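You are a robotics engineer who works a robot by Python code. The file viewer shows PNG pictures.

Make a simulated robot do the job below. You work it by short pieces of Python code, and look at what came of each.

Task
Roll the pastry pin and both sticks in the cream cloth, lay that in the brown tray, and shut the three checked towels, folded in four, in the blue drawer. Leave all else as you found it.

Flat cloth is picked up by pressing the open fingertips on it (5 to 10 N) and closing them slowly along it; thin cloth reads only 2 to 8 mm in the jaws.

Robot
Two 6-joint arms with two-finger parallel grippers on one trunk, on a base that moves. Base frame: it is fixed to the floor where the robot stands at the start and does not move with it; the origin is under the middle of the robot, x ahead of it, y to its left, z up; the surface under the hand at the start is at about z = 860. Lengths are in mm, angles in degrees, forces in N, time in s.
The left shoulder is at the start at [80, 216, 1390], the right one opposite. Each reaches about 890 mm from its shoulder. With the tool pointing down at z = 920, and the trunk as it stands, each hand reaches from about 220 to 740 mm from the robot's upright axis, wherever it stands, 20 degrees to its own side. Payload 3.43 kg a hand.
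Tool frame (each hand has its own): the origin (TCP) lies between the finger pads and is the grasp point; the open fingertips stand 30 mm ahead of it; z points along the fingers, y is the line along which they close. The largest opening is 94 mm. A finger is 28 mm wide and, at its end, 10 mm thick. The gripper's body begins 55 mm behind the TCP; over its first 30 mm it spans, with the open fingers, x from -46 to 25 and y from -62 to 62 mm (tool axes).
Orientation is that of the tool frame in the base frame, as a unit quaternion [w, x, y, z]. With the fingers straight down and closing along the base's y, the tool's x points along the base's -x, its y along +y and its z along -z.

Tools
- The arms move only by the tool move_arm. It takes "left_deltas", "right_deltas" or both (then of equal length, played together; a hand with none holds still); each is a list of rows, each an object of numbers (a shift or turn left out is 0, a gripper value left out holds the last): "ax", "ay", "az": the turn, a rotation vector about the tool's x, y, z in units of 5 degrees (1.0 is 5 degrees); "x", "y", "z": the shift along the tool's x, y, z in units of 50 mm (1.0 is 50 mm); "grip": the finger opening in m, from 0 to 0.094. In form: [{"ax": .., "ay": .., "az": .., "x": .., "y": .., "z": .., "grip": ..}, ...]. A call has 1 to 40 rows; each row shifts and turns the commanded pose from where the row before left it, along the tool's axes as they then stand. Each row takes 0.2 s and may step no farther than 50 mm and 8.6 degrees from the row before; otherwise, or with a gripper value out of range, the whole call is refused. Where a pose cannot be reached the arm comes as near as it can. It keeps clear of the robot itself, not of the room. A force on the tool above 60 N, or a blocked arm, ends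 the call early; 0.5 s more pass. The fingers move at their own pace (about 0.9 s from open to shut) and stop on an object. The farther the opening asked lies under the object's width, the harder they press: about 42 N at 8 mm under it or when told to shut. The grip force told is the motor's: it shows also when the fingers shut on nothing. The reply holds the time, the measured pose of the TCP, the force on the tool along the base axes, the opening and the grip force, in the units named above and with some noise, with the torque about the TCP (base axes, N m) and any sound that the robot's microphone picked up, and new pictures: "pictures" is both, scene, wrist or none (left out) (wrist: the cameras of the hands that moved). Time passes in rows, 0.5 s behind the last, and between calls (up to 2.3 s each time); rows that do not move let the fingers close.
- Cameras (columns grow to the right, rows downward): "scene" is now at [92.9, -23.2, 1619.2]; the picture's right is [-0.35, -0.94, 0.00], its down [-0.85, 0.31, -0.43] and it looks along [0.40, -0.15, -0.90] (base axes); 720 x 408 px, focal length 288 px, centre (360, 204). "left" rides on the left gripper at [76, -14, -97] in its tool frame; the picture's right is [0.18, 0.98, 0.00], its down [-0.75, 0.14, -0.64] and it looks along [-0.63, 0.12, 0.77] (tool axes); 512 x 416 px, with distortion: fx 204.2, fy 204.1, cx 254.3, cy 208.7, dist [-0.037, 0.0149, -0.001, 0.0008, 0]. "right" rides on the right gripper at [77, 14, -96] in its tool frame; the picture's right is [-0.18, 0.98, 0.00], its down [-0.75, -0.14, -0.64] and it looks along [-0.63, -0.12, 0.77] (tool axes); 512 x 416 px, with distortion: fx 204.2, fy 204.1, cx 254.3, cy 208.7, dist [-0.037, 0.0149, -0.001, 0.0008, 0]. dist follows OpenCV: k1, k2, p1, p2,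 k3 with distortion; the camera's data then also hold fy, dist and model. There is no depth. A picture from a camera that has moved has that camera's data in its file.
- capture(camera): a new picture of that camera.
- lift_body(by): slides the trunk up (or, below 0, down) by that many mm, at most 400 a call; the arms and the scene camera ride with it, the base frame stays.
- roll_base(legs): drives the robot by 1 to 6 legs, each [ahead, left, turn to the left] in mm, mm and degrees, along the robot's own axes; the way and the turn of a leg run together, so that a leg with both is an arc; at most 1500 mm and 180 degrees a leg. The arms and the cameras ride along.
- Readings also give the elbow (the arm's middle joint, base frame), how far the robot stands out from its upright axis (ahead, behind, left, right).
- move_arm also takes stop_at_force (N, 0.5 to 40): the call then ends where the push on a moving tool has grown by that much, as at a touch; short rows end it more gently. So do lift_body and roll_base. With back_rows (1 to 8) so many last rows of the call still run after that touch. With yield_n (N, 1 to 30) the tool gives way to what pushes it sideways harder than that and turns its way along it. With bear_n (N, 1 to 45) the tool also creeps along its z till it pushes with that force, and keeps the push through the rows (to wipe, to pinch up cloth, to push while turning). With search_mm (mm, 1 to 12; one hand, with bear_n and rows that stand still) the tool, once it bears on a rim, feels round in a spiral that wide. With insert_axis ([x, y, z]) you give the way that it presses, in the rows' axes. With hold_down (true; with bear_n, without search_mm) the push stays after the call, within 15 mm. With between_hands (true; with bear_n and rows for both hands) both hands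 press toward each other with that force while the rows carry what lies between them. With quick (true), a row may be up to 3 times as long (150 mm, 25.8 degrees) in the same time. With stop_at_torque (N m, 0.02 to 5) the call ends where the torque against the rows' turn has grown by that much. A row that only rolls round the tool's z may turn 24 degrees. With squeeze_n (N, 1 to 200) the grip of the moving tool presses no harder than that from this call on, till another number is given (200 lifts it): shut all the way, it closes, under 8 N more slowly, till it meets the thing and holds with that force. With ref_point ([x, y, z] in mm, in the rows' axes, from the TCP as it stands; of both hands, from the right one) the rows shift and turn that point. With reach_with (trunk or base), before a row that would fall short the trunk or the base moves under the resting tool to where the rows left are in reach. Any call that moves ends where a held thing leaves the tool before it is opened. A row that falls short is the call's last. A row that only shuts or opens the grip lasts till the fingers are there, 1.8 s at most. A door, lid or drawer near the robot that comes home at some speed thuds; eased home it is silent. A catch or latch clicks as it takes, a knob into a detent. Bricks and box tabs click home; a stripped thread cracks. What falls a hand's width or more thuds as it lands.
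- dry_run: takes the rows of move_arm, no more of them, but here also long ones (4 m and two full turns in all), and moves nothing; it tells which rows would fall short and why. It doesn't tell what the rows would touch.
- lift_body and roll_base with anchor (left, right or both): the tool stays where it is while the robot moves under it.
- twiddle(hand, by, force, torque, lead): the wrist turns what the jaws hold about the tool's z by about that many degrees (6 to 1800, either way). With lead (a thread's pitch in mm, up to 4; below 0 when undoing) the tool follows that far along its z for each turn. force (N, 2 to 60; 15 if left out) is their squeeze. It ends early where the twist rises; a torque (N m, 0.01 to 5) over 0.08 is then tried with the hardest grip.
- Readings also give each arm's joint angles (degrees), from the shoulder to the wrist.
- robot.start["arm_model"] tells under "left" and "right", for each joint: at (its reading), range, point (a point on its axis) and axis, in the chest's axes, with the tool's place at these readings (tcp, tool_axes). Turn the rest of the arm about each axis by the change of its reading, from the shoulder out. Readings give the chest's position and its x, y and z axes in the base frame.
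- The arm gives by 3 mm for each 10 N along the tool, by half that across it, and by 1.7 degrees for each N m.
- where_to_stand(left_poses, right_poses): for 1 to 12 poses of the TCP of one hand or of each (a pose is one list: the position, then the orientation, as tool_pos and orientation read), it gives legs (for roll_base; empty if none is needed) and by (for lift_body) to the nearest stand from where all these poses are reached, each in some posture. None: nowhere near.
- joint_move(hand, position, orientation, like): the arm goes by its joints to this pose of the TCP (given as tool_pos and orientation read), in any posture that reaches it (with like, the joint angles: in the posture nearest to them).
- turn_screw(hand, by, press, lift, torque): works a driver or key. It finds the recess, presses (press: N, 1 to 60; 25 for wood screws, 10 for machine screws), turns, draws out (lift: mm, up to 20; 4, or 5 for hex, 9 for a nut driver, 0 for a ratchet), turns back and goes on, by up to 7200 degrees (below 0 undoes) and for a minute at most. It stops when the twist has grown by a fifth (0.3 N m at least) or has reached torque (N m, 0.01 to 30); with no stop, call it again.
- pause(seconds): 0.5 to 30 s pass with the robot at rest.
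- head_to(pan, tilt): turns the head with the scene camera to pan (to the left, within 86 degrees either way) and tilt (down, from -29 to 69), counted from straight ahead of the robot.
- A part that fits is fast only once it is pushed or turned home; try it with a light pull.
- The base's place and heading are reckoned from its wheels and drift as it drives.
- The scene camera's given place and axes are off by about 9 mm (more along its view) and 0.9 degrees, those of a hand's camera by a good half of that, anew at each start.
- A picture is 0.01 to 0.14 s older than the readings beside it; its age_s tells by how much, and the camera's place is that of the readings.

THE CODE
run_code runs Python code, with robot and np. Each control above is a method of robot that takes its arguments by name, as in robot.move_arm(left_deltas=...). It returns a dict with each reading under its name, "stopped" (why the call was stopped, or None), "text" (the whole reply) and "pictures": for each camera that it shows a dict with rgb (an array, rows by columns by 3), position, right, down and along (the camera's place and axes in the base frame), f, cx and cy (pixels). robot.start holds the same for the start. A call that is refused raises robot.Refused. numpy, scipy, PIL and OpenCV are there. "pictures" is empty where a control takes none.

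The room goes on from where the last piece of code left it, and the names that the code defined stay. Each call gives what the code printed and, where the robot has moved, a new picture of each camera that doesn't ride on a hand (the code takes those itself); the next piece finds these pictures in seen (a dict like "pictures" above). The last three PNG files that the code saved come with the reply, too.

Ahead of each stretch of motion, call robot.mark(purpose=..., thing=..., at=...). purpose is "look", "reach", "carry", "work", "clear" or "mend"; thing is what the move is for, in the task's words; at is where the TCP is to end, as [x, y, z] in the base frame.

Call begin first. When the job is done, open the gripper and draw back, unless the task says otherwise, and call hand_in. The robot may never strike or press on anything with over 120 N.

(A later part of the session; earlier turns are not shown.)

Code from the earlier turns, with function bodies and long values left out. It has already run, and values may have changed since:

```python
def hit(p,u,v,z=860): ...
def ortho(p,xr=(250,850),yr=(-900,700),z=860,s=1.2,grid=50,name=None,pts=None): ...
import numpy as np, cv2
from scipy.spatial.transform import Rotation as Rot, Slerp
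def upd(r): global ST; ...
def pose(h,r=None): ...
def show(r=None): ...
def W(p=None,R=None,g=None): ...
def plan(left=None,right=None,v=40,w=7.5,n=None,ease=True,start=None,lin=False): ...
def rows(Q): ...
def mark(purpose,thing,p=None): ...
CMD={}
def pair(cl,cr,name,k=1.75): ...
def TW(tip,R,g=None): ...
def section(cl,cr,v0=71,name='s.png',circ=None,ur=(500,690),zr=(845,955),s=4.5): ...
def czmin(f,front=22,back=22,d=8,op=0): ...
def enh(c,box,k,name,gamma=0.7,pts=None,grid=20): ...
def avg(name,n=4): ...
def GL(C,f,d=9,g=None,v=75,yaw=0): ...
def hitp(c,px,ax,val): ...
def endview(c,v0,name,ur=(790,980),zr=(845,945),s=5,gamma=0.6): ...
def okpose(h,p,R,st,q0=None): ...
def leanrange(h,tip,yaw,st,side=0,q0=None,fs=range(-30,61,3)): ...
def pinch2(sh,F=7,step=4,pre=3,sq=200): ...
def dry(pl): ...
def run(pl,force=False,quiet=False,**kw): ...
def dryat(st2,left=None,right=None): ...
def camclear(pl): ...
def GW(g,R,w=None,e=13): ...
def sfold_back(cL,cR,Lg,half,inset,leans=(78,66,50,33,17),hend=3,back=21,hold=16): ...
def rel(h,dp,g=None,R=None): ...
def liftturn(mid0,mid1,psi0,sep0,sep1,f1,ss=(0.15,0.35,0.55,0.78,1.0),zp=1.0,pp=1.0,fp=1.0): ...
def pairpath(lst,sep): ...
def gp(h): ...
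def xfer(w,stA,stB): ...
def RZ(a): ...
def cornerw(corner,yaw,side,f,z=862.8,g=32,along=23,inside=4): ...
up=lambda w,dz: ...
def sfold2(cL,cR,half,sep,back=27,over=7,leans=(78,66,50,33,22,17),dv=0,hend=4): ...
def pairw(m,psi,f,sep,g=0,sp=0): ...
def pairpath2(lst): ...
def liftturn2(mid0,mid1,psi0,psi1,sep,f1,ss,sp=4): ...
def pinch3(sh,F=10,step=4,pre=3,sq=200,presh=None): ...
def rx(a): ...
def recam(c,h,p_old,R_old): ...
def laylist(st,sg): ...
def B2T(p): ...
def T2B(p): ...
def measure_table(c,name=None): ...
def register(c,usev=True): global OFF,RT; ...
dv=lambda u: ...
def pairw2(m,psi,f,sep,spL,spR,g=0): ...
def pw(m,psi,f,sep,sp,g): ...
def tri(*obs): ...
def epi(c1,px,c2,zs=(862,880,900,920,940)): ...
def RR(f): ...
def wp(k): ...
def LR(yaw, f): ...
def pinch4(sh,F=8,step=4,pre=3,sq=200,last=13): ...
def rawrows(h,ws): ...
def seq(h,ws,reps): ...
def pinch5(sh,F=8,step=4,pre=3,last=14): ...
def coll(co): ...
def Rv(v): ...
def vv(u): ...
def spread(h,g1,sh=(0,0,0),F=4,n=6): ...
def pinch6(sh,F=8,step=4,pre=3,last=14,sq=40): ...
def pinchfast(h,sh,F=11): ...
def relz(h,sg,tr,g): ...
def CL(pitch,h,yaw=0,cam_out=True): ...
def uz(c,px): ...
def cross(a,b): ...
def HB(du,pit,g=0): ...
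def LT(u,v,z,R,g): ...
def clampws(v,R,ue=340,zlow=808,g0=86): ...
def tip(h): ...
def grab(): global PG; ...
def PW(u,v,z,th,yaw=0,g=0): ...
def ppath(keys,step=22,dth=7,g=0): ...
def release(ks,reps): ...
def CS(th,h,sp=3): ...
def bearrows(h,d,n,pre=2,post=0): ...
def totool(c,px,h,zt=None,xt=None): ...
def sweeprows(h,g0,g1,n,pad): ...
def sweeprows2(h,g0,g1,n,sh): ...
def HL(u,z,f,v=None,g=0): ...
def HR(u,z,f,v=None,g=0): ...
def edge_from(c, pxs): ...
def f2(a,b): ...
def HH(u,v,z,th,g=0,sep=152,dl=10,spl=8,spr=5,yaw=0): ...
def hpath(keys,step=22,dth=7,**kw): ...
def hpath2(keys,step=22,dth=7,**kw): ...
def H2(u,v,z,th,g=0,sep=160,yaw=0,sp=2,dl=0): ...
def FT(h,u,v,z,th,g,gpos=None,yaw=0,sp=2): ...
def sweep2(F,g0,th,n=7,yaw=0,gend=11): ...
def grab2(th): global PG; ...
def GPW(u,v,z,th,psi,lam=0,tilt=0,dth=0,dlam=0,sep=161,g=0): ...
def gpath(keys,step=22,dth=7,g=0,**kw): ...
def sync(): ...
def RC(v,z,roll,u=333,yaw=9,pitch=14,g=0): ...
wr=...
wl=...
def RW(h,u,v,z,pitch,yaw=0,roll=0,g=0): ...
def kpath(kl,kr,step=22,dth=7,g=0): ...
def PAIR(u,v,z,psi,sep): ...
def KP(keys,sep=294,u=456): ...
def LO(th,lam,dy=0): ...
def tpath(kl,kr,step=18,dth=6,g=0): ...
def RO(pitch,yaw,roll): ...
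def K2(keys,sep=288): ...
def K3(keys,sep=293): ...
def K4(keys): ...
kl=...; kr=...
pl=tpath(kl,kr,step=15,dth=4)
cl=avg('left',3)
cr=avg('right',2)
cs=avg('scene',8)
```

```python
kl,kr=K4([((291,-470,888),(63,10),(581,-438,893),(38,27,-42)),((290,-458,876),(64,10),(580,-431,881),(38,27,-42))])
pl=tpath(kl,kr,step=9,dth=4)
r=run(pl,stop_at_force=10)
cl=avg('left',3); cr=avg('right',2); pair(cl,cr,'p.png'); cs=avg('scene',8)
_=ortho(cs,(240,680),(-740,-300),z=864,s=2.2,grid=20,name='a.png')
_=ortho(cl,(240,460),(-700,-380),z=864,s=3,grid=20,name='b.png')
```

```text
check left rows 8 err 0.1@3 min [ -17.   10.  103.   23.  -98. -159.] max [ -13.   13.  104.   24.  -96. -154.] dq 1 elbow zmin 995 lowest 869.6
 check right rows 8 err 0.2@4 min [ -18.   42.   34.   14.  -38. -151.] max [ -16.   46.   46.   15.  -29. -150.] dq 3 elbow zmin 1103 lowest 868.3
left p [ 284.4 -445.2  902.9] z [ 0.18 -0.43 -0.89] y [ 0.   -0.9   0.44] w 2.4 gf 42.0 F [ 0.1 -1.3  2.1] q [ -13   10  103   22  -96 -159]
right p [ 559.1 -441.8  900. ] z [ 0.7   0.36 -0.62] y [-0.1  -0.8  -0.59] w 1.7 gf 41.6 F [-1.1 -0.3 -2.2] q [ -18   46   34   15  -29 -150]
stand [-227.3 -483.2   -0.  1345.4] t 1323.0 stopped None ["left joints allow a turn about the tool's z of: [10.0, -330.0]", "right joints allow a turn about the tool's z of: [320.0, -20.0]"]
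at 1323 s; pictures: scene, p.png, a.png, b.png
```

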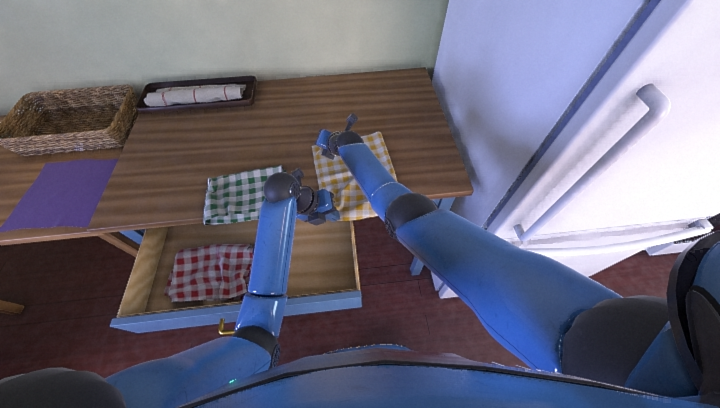

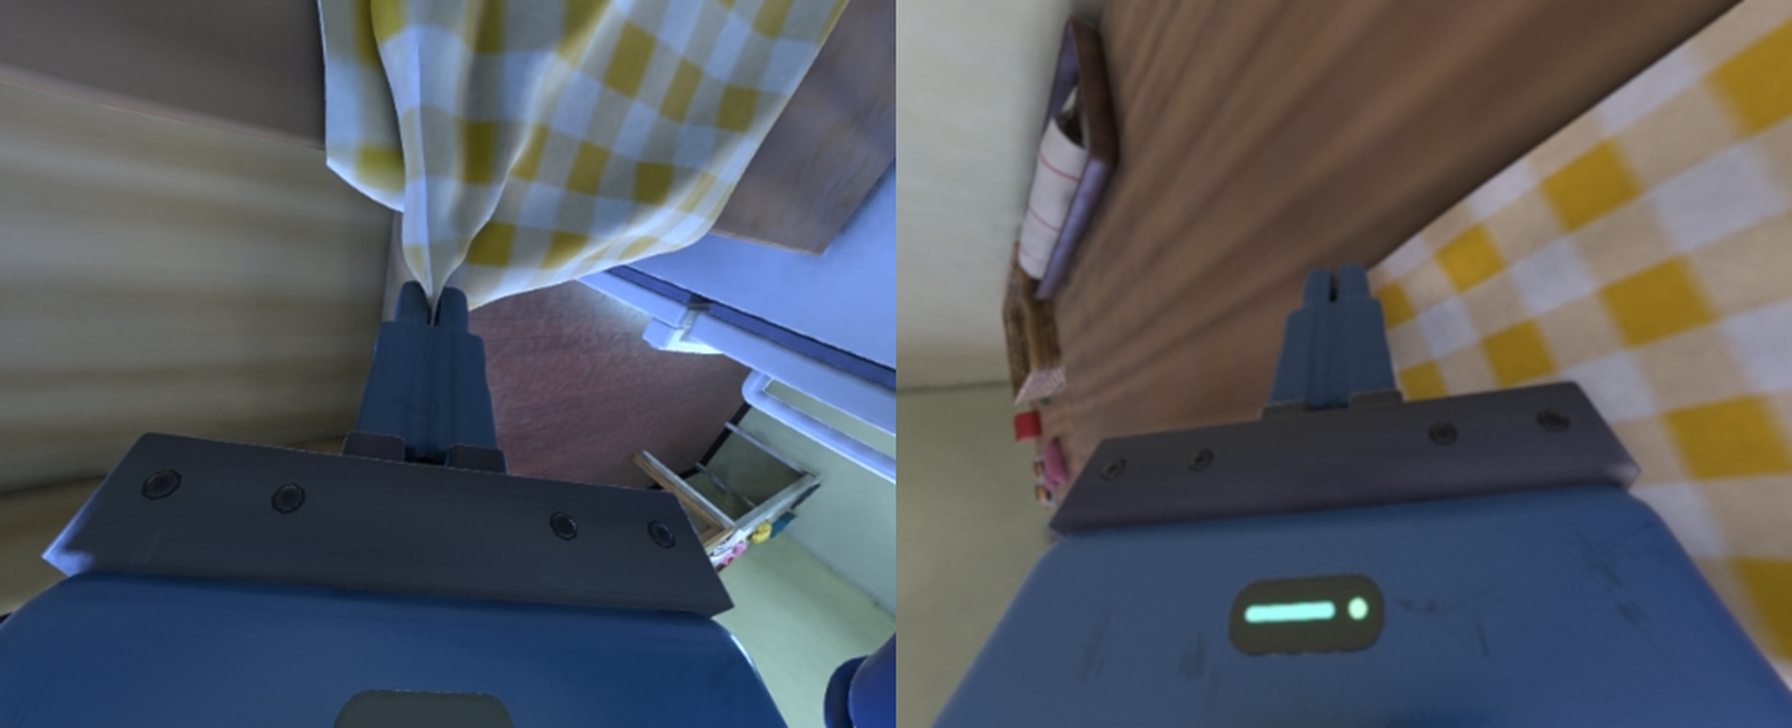

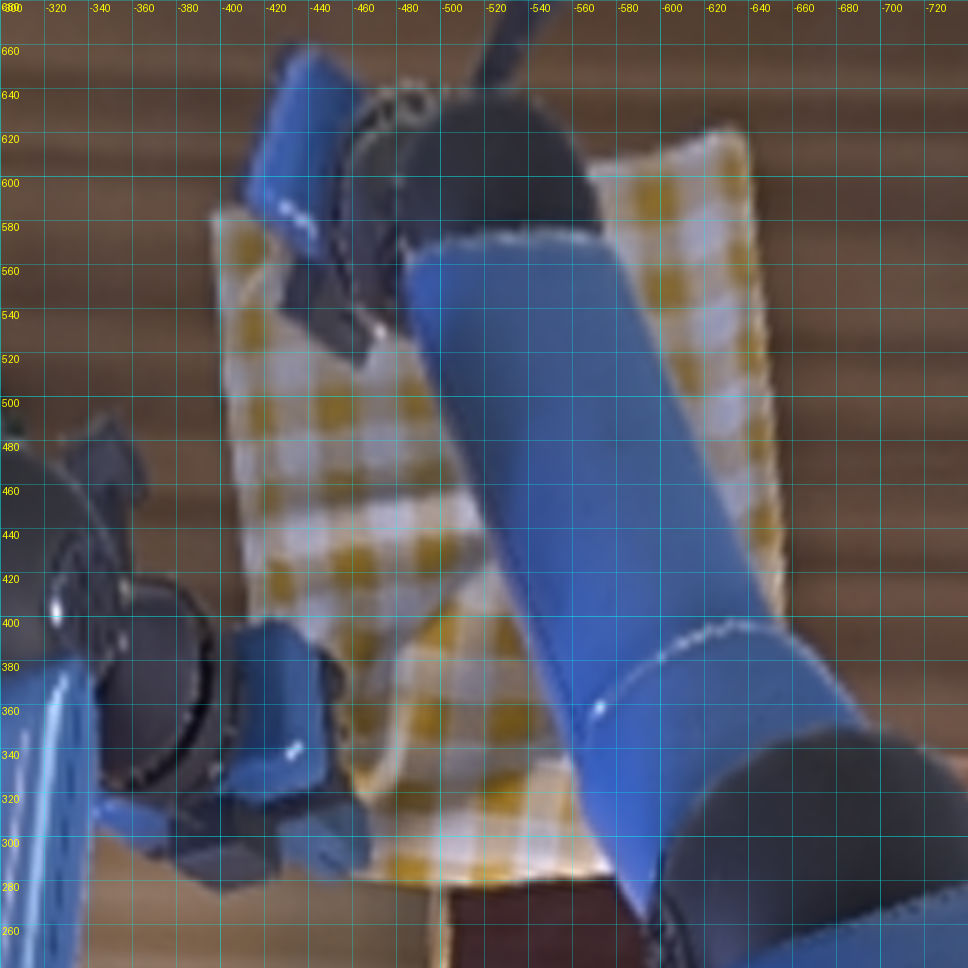

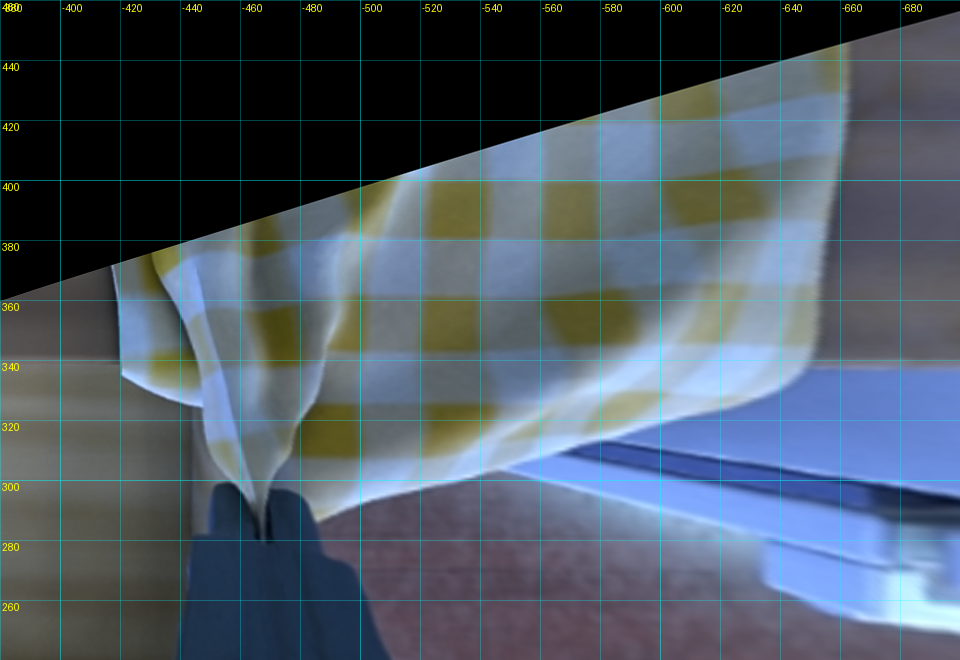

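```python
mark('clear','yellow checked towel',[560,-415,915])
p,R=CMD['right']; upv=R[:,1]*np.sign(R[2,1])
ws=[W(p+upv*4,R,10),W(p+upv*10,R,22),W(p+upv*11+[0,8,1],R,24),W(p+upv*11+[-3,32,8],R,24),W(p+upv*11+[-22,30,35],R,20)]
r=run({'right':seq('right',ws,[1,2,1,2,2])},quiet=True)
mark('work','yellow checked towel',[545,-470,893])
RP=RO(46,20,-40)
low=lambda R,g: max((g/2+10)*abs(R[2,1])+14*abs(R[2,0]),0)
print(low(RP,14))
r=run(plan(right=[TW([530,-440,920],RP,14),TW([520,-462,864+low(RP,14)+8],RP,14)],v=18),quiet=True)
r=run({'right':seq('right',[TW([520,-462,858+low(RP,14)],RP,14)],[5])},stop_at_force=6)
print(tip('right'))
cr=avg('right',3); cl=avg('left',2); pair(cl,cr,'p.png'); cs=avg('scene',8)
_=ortho(cs,(240,680),(-740,-300),z=864,s=2.2,grid=20,name='a.png')
```

```text
15.297615246400582
 check right rows 5 err 0.0@5 min [ -19.   32.   61.    1.  -52. -131.] max [ -19.   32.   64.    1.  -50. -131.] dq 1 elbow zmin 1059 lowest 858.4
left p [ 284.4 -445.1  903.1] z [ 0.18 -0.43 -0.89] y [ 0.   -0.9   0.44] w 2.4 gf 42.5 F [ 0.1 -0.6  1.6] q [ -13   10  103   22  -96 -159]
right p [ 500.4 -468.9  898.5] z [ 0.65  0.23 -0.72] y [-0.3  -0.79 -0.53] w 14.4 gf 0.1 F [-0.5 -0.4 -1.3] q [ -20   32   62    0  -50 -130]
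stand [-227.3 -483.1   -0.  1345.4] t 1328.8 stopped stopped in row 5 (right hand): the force on the tool changed by as much as was asked; the commanded pose now lies on the row's line, as far along as the tool got ["right joints allow a turn about the tool's z of: [300.0, -40.0]", "stopped in row 5 (right hand): the force on the tool changed by as much as was asked; the commanded pose now lies on the row's line, as far along as the tool got"]
[ 520.05975361 -461.97103083  876.90403009]
at 1329 s; pictures: scene, p.png, a.png
```

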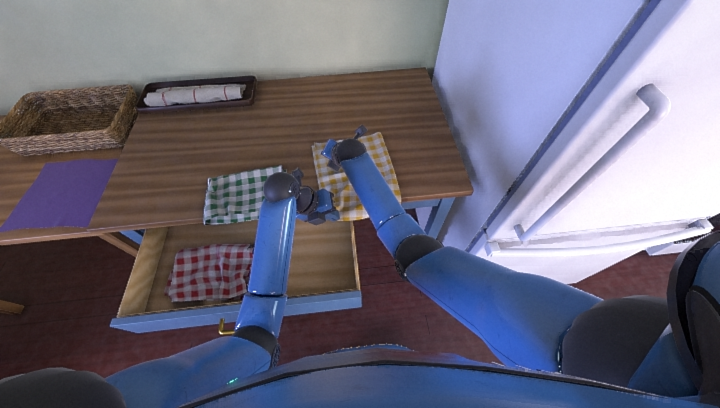

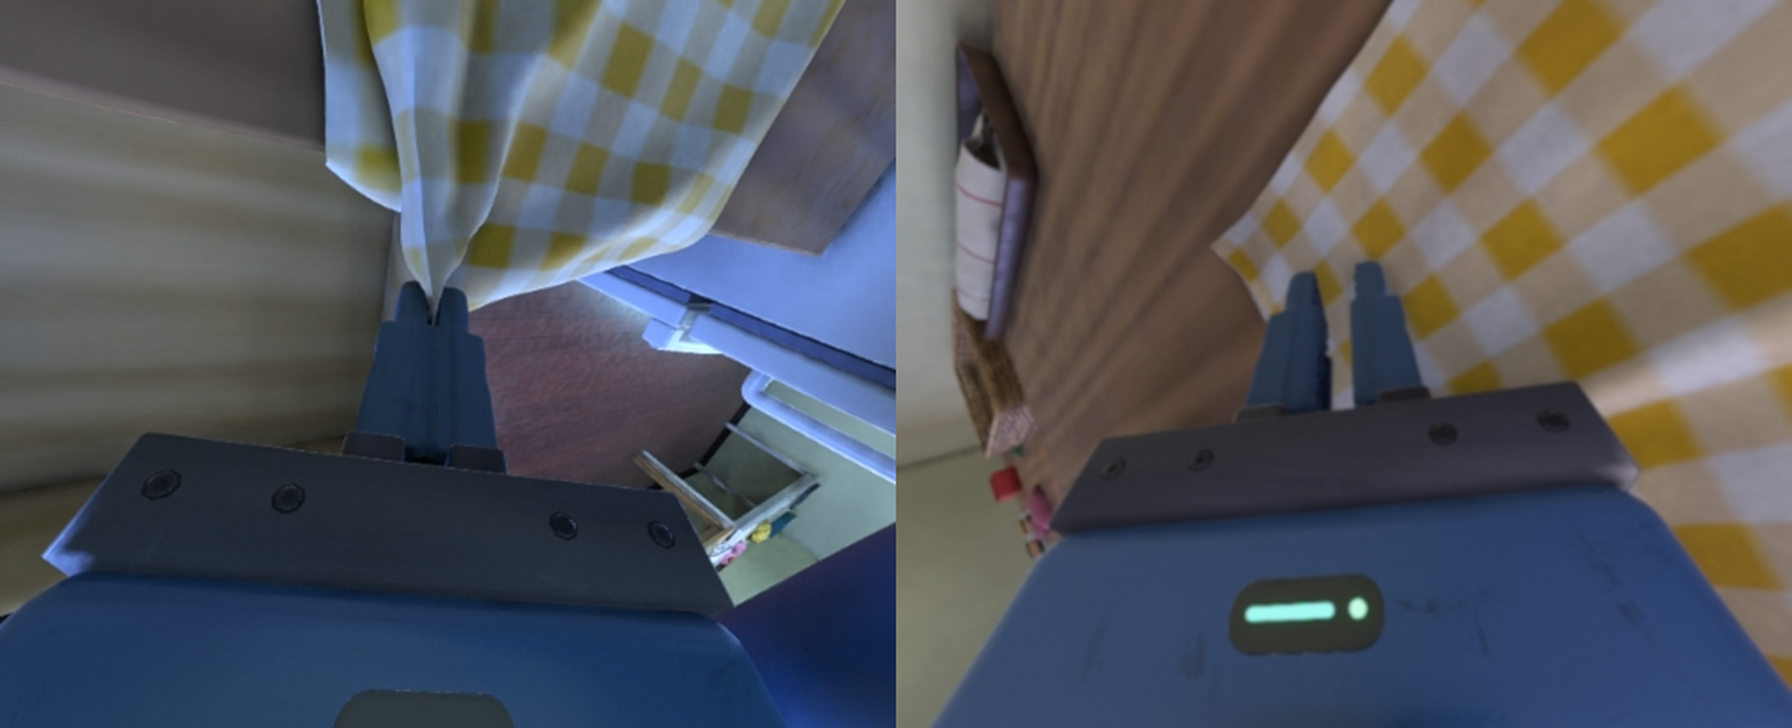

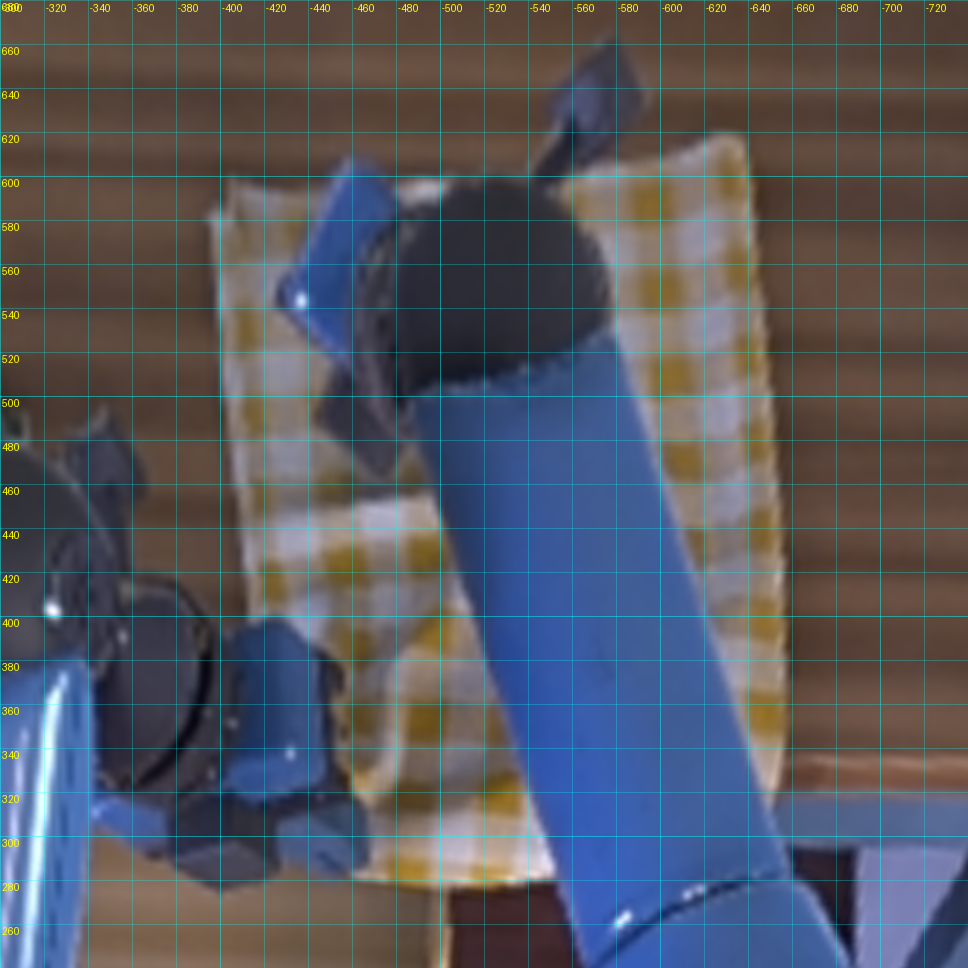

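```python
sync()
pr,Rr_=pose('right')[:2]; pl_,Rl_=pose('left')[:2]
mark('work','yellow checked towel',[546,-469,897])
pl={'right':seq('right',[W(pr+[0,0,-1.3],Rr_,14),W(pr+[46,-3,-1.3],Rr_,14)],[1,6]),'left':seq('left',[W(pl_,Rl_,0),W(pl_+[36,3,-1],Rl_,0)],[1,6])}
r=run(pl)
cr=avg('right',2); cl=avg('left',3); pair(cl,cr,'p.png'); cs=avg('scene',8)
_=ortho(cs,(240,700),(-740,-300),z=864,s=2.2,grid=20,name='a.png')
_=ortho(cl,(240,460),(-700,-380),z=864,s=3,grid=20,name='b.png')
```

```text
check right rows 7 err 0.0@7 min [ -20.   32.   43.    0.  -50. -133.] max [ -18.   43.   62.    2.  -42. -130.] dq 4 elbow zmin 1060 lowest 860.8
 check left rows 7 err 0.1@7 min [ -13.   10.   96.   22.  -96. -161.] max [ -11.   15.  103.   23.  -94. -159.] dq 1 elbow zmin 995 lowest 869.1
left p [ 320.7 -442.3  901.3] z [ 0.18 -0.43 -0.89] y [ 0.   -0.9   0.44] w 2.4 gf 42.3 F [-0.6  0.2 -0.6] q [ -11   15   96   23  -94 -161]
right p [ 545.1 -473.2  898.3] z [ 0.66  0.23 -0.72] y [-0.3  -0.79 -0.53] w 14.2 gf 0.1 F [-1.  -0.2 -1.6] q [ -18   42   44    2  -42 -133]
stand [-227.8 -483.    -0.  1345.5] t 1331.3 stopped None ["left joints allow a turn about the tool's z of: [10.0, -330.0]", "right joints allow a turn about the tool's z of: [300.0, -40.0]"]
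at 1331 s; pictures: scene, p.png, a.png, b.png
```

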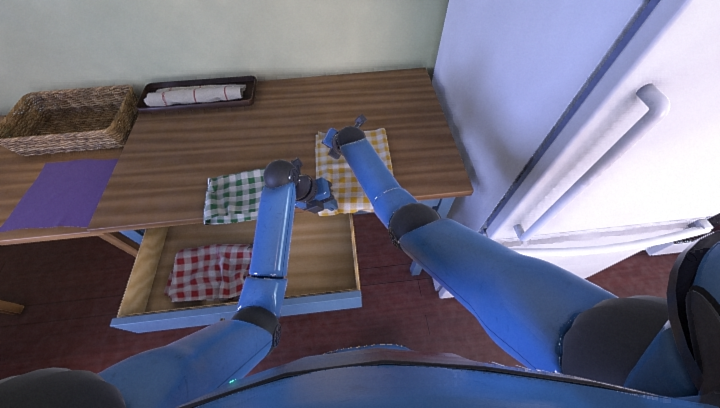

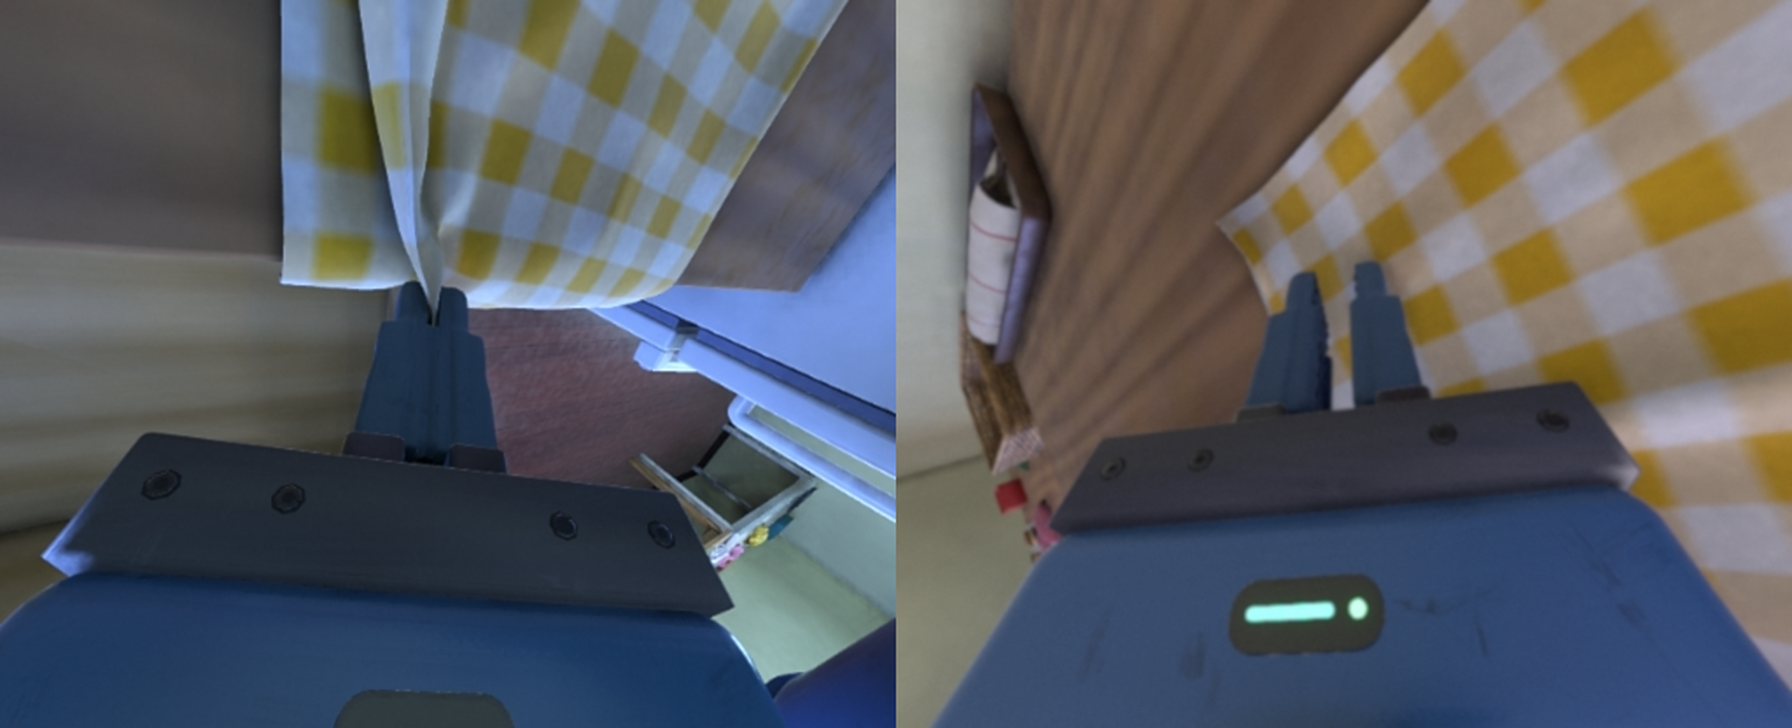

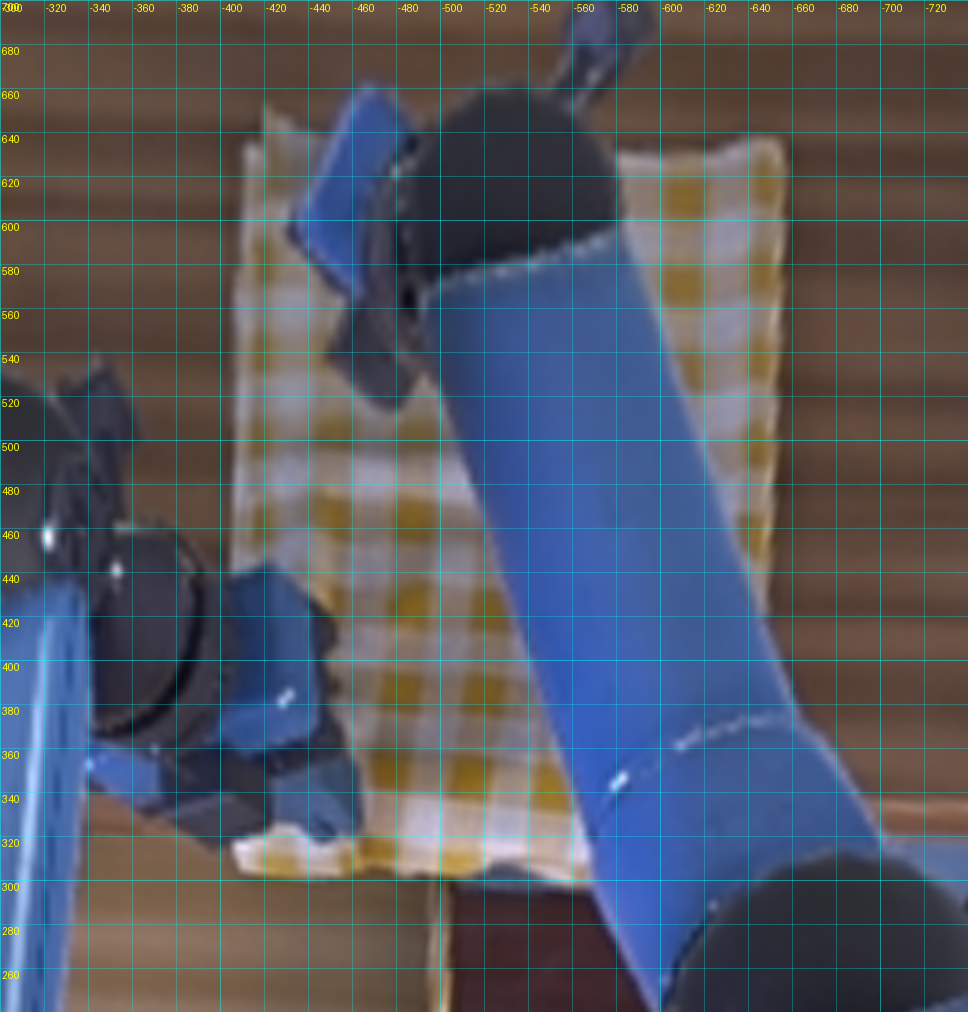

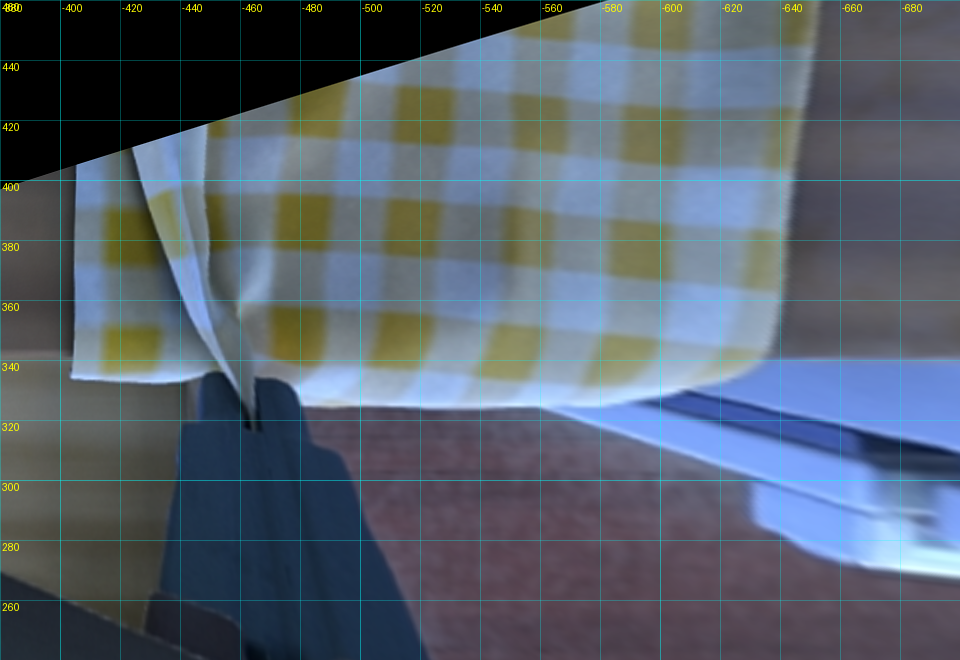

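```python
mark('clear','yellow checked towel',[300,-385,925])
p,R=CMD['left']; upv=R[:,1]*np.sign(R[2,1]); pr,Rr_=pose('right')[:2]
L=[W(p+upv*4+[0,0,1],R,12),W(p+upv*11+[0,0,2],R,26),W(p+upv*12+[0,10,3],R,28),W(p+upv*12+[0,48,5],R,28),W(p+upv*12+[-12,66,26],R,30)]
RP2=RO(48,12,-25); zt=861.5+low(RP2,14)
Rw=[W(pr+[0,0,6],Rr_,14),W(pr+[-6,-20,22],Rr_,14),TW([545,-525,zt+24],RP2,14),TW([524,-580,zt+18],RP2,14),TW([520,-592,zt+7],RP2,14)]
r=run({'left':seq('left',L,[1,2,1,3,2]),'right':seq('right',Rw,[1,2,1,3,2])},quiet=True)
mark('work','yellow checked towel',[514,-596,897])
r=run({'right':seq('right',[TW([520,-592,zt-4],RP2,14)],[4])},stop_at_force=6,quiet=True)
sync(); pr,Rr_=pose('right')[:2]; print(tip('right'),zt)
r=run({'right':seq('right',[W(pr+[0,0,-1.3],Rr_,14),W(pr+[14,0,-1.3],Rr_,14),W(pr+[13,0,8],Rr_,14)],[1,3,1])},quiet=True)
mark('reach','yellow checked towel',[250,-523,874])
wl=W(np.array([250,-424.,874]),CL(14,'left',-5),80); wr=W(np.array([250,-622.,874]),CL(14,'right',5),80)
l1=TW([305,-395,925],LO(50,30,10),45); l2=TW([290,-415,905],CL(30,'left',-25)@Rot.from_euler('z',25,degrees=True).as_matrix(),66)
r1=TW([450,-605,945],RO(40,10,-18),35); r2=TW([305,-618,935],RO(26,7,-6),62)
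pl=plan(left=[l1,l2,wl],right=[r1,r2,wr],v=30,w=7.5)
r=run(pl)
cl=avg('left',4); cr=avg('right',4); cs=avg('scene',8); pair(cl,cr,'p.png')
_=ortho(cs,(240,700),(-740,-300),z=864,s=2.2,grid=20,name='a.png')
```

```text
Traceback (most recent call last):
  File "code500", line 6, in <module>
    r=run({'left':seq('left',L,[1,2,1,3,2]),'right':seq('right',Rw,[1,2,1,3,2])},quiet=True)
  File "code95", line 7, in run
    return _run0(pl,force=force,quiet=quiet,**kw)
Refused: row 4 steps farther than a row can; nothing moved
at 1331 s; pictures: scene
```

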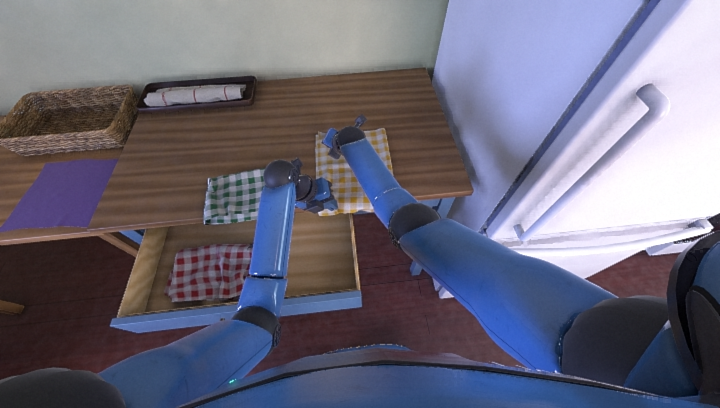

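```python
mark('clear','yellow checked towel',[300,-385,925])
r=run({'left':seq('left',L,[1,2,1,3,2]),'right':seq('right',Rw,[1,2,3,2,1])},quiet=True)
mark('work','yellow checked towel',[514,-596,897])
r=run({'right':seq('right',[TW([520,-592,zt-4],RP2,14)],[4])},stop_at_force=6,quiet=True)
sync(); pr,Rr_=pose('right')[:2]; print(tip('right'),zt)
r=run({'right':seq('right',[W(pr+[0,0,-1.3],Rr_,14),W(pr+[14,0,-1.3],Rr_,14),W(pr+[13,0,8],Rr_,14)],[1,3,1])},quiet=True)
mark('reach','yellow checked towel',[250,-523,874])
wl=W(np.array([250,-424.,874]),CL(14,'left',-5),80); wr=W(np.array([250,-622.,874]),CL(14,'right',5),80)
l1=TW([305,-395,925],LO(50,30,10),45); l2=TW([290,-415,905],CL(30,'left',-25)@Rot.from_euler('z',25,degrees=True).as_matrix(),66)
r1=TW([450,-605,945],RO(40,10,-18),35); r2=TW([305,-618,935],RO(26,7,-6),62)
pl=plan(left=[l1,l2,wl],right=[r1,r2,wr],v=30,w=7.5)
r=run(pl)
cl=avg('left',4); cr=avg('right',4); cs=avg('scene',8); pair(cl,cr,'p.png')
_=ortho(cs,(240,700),(-740,-300),z=864,s=2.2,grid=20,name='a.png')
```

```text
[ 520.07180176 -591.79730039  875.73630545] 875.7684661368054
 check left rows 16 err 0.1@11 min [ -35.  -18.  102.  -71. -103. -164.] max [ -3.  14. 120.  27. -25. -14.] dq 30 elbow zmin 981 lowest 818.2
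 check right rows 16 err 0.2@13 min [ -17.  -23.   68.  -56.  -65. -120.] max [ -8.  30. 122.   3. -14. -32.] dq 14 elbow zmin 981 lowest 818.2
left p [ 249.4 -423.4  873.6] z [ 0.97 -0.09 -0.25] y [ 0.24 -0.03  0.97] w 78.5 gf 0.1 F [1.9 3.4 0.7] q [-35 -17 102 -70 -30 -15]
right p [ 249.7 -620.7  873.4] z [ 0.97  0.08 -0.24] y [-0.24 -0.01 -0.97] w 78.5 gf 0.1 F [-1.1 -1.  -4.4] q [-17 -22 106 -59 -14 -29]
stand [-227.4 -483.2   -0.  1345.4] t 1341.1 stopped None ["left joints allow a turn about the tool's z of: [160.0, -180.0]", "right joints allow a turn about the tool's z of: [200.0, -140.0]"]
at 1341 s; pictures: scene, p.png, a.png
```

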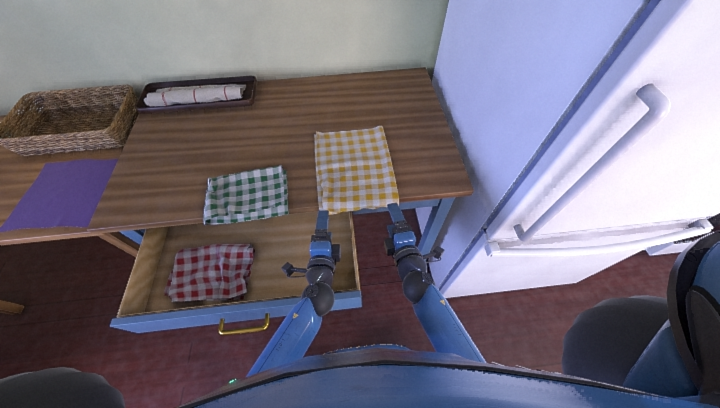

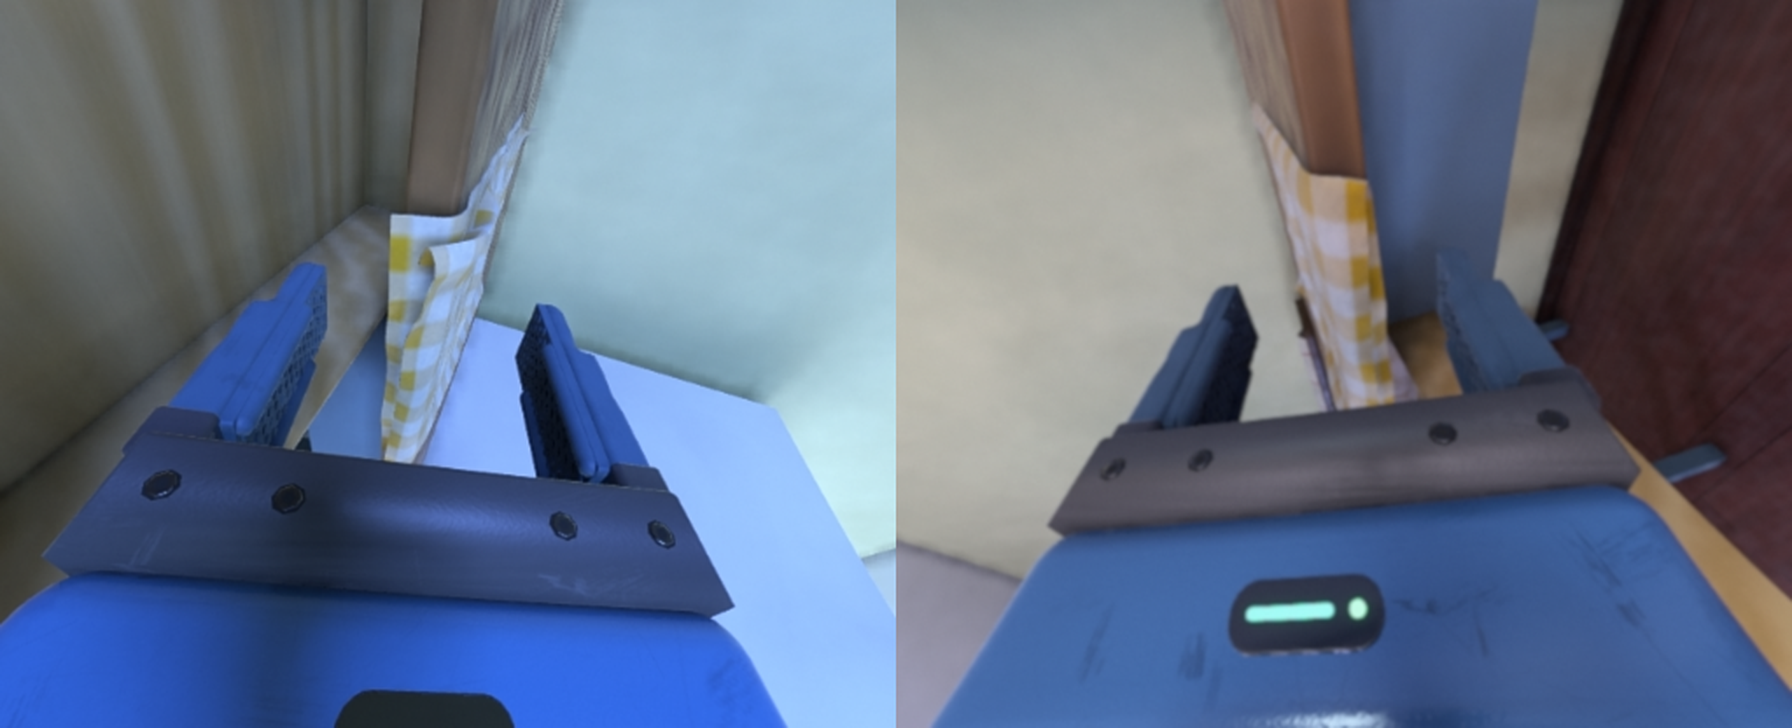

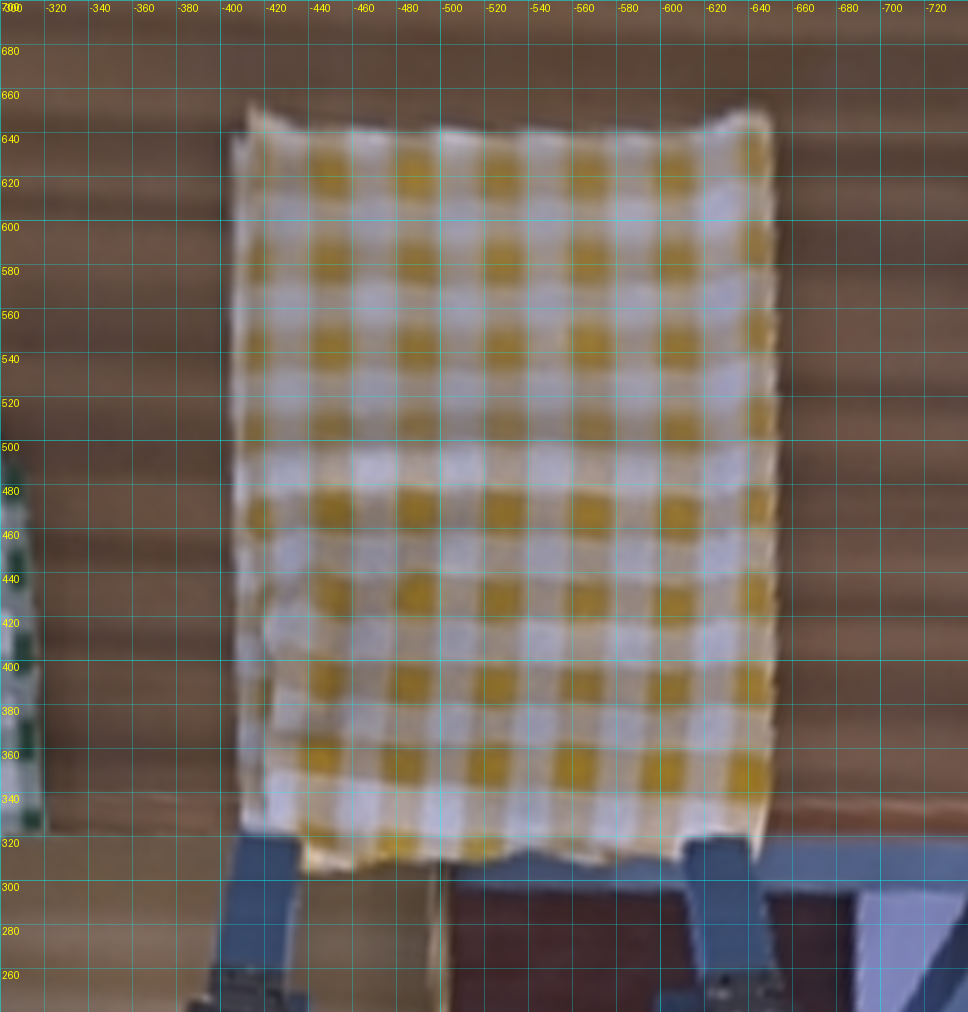

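```python
cl=avg('left',10); cr=avg('right',10)
_=enh(cl,(200,90,300,265),6,'a.png',0.9,grid=10); _=enh(cr,(205,70,305,240),6,'b.png',0.9,grid=10)
for c,px in ((cl,(222.5,122.5)),(cl,(221,165)),(cl,(221,200)),(cr,(270,102.5)),(cr,(277,150)),(cr,(280,200))):
    print(px,[hitp(c,px,0,u).round().tolist() for u in (320,328,336)])
for c,px in ((cl,(234,100)),(cr,(266,85))): print('face',hit(c,*px,833).round(1))
```

```text
(222.5, 122.5) [[320.0, -411.0, 833.0], [328.0, -414.0, 830.0], [336.0, -418.0, 827.0]]
(221, 165) [[320.0, -450.0, 833.0], [328.0, -456.0, 831.0], [336.0, -462.0, 828.0]]
(221, 200) [[320.0, -494.0, 836.0], [328.0, -502.0, 833.0], [336.0, -510.0, 830.0]]
(270, 102.5) [[320.0, -647.0, 836.0], [328.0, -645.0, 834.0], [336.0, -642.0, 832.0]]
(277, 150) [[320.0, -605.0, 834.0], [328.0, -601.0, 832.0], [336.0, -596.0, 830.0]]
(280, 200) [[320.0, -543.0, 837.0], [328.0, -535.0, 834.0], [336.0, -527.0, 832.0]]
face [ 343.5 -399.6  833. ]
face [ 337.9 -655.6  833. ]
at 1341 s; pictures: a.png, b.png
```

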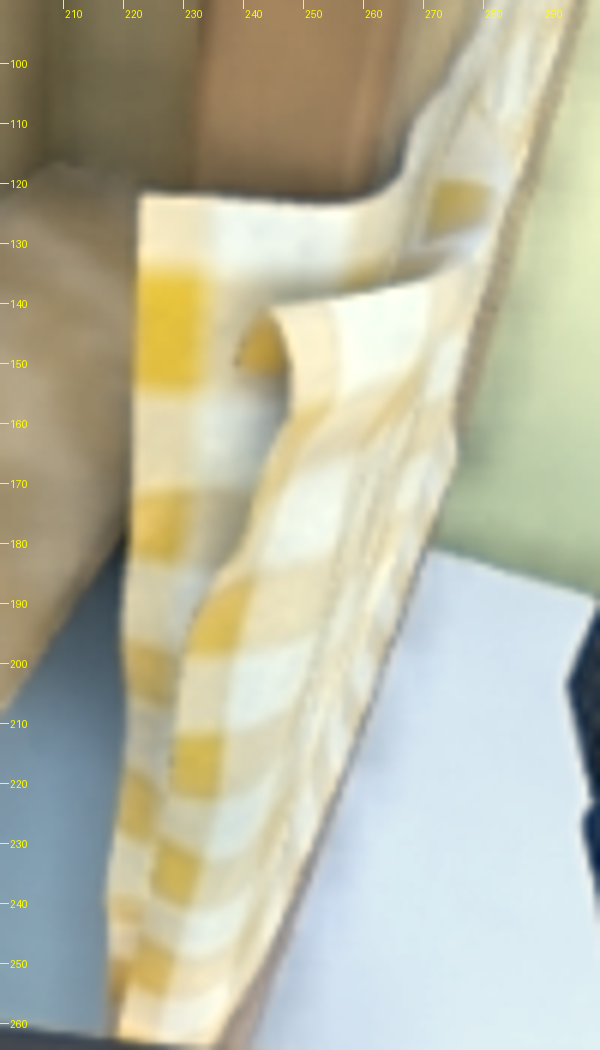

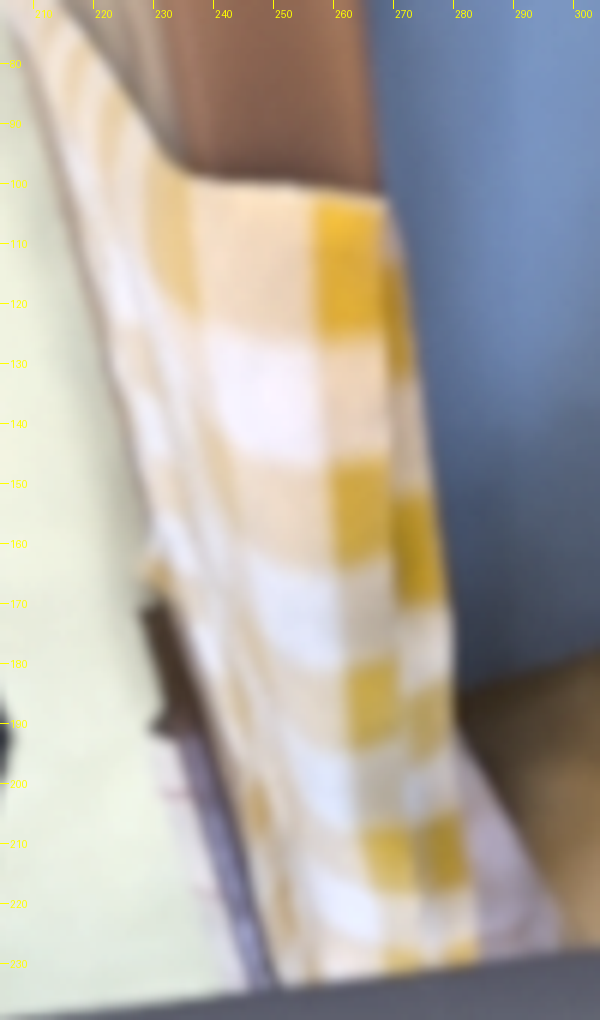

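```python
RL=CL(14,'left',-5); RRt=CL(14,'right',5); VV={'left':-456,'right':-620}; RRs={'left':RL,'right':RRt}
def scoop(VV,ks,reps):
    return {h:seq(h,[LT(u,VV[h]+(1 if h=='left' else -1)*(334-u)*0.085,z,RRs[h],g) for u,z,g in ks],reps) for h in VV}
mark('reach','yellow checked towel',[304,-538,878])
pl=scoop(VV,[(300,817,86),(346,817,86),(346,825,82),(334,829,76),(326,840,62),(322,851,46),(322,857,34)],[2,2,1,1,1,1,1])
r=run(pl,stop_at_force=15)
cl=avg('left',6); cr=avg('right',6); pair(cl,cr,'p.png')
_=enh(cl,(185,110,305,260),6,'a.png',0.9,grid=10); _=enh(cr,(205,100,325,240),6,'b.png',0.9,grid=10)
```

```text
check left rows 9 err 0.1@5 min [-36. -17.  89. -72. -32. -19.] max [-32.  -4. 102. -67. -28. -13.] dq 4 elbow zmin 981 lowest 807.3
 check right rows 9 err 0.2@2 min [-17. -22.  95. -58. -14. -52.] max [-12. -10. 106. -37. -11. -29.] dq 5 elbow zmin 982 lowest 807.3
left p [ 297.2 -452.1  881. ] z [ 0.97 -0.08 -0.24] y [ 0.24 -0.02  0.97] w 34.6 gf 0.1 F [ 0.5  1.3 -3.2] q [-34  -9  96 -68 -31 -18]
right p [ 296.8 -623.4  880.3] z [ 0.97  0.08 -0.24] y [-0.24 -0.02 -0.97] w 34.3 gf 0.2 F [-0.1 -2.2 -6.9] q [-13 -16 102 -37 -13 -52]
stand [-227.2 -483.2   -0.  1345.4] t 1346.8 stopped None ["left joints allow a turn about the tool's z of: [150.0, -190.0]", "right joints allow a turn about the tool's z of: [220.0, -120.0]"]
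at 1347 s; pictures: scene, p.png, a.png, b.png
```

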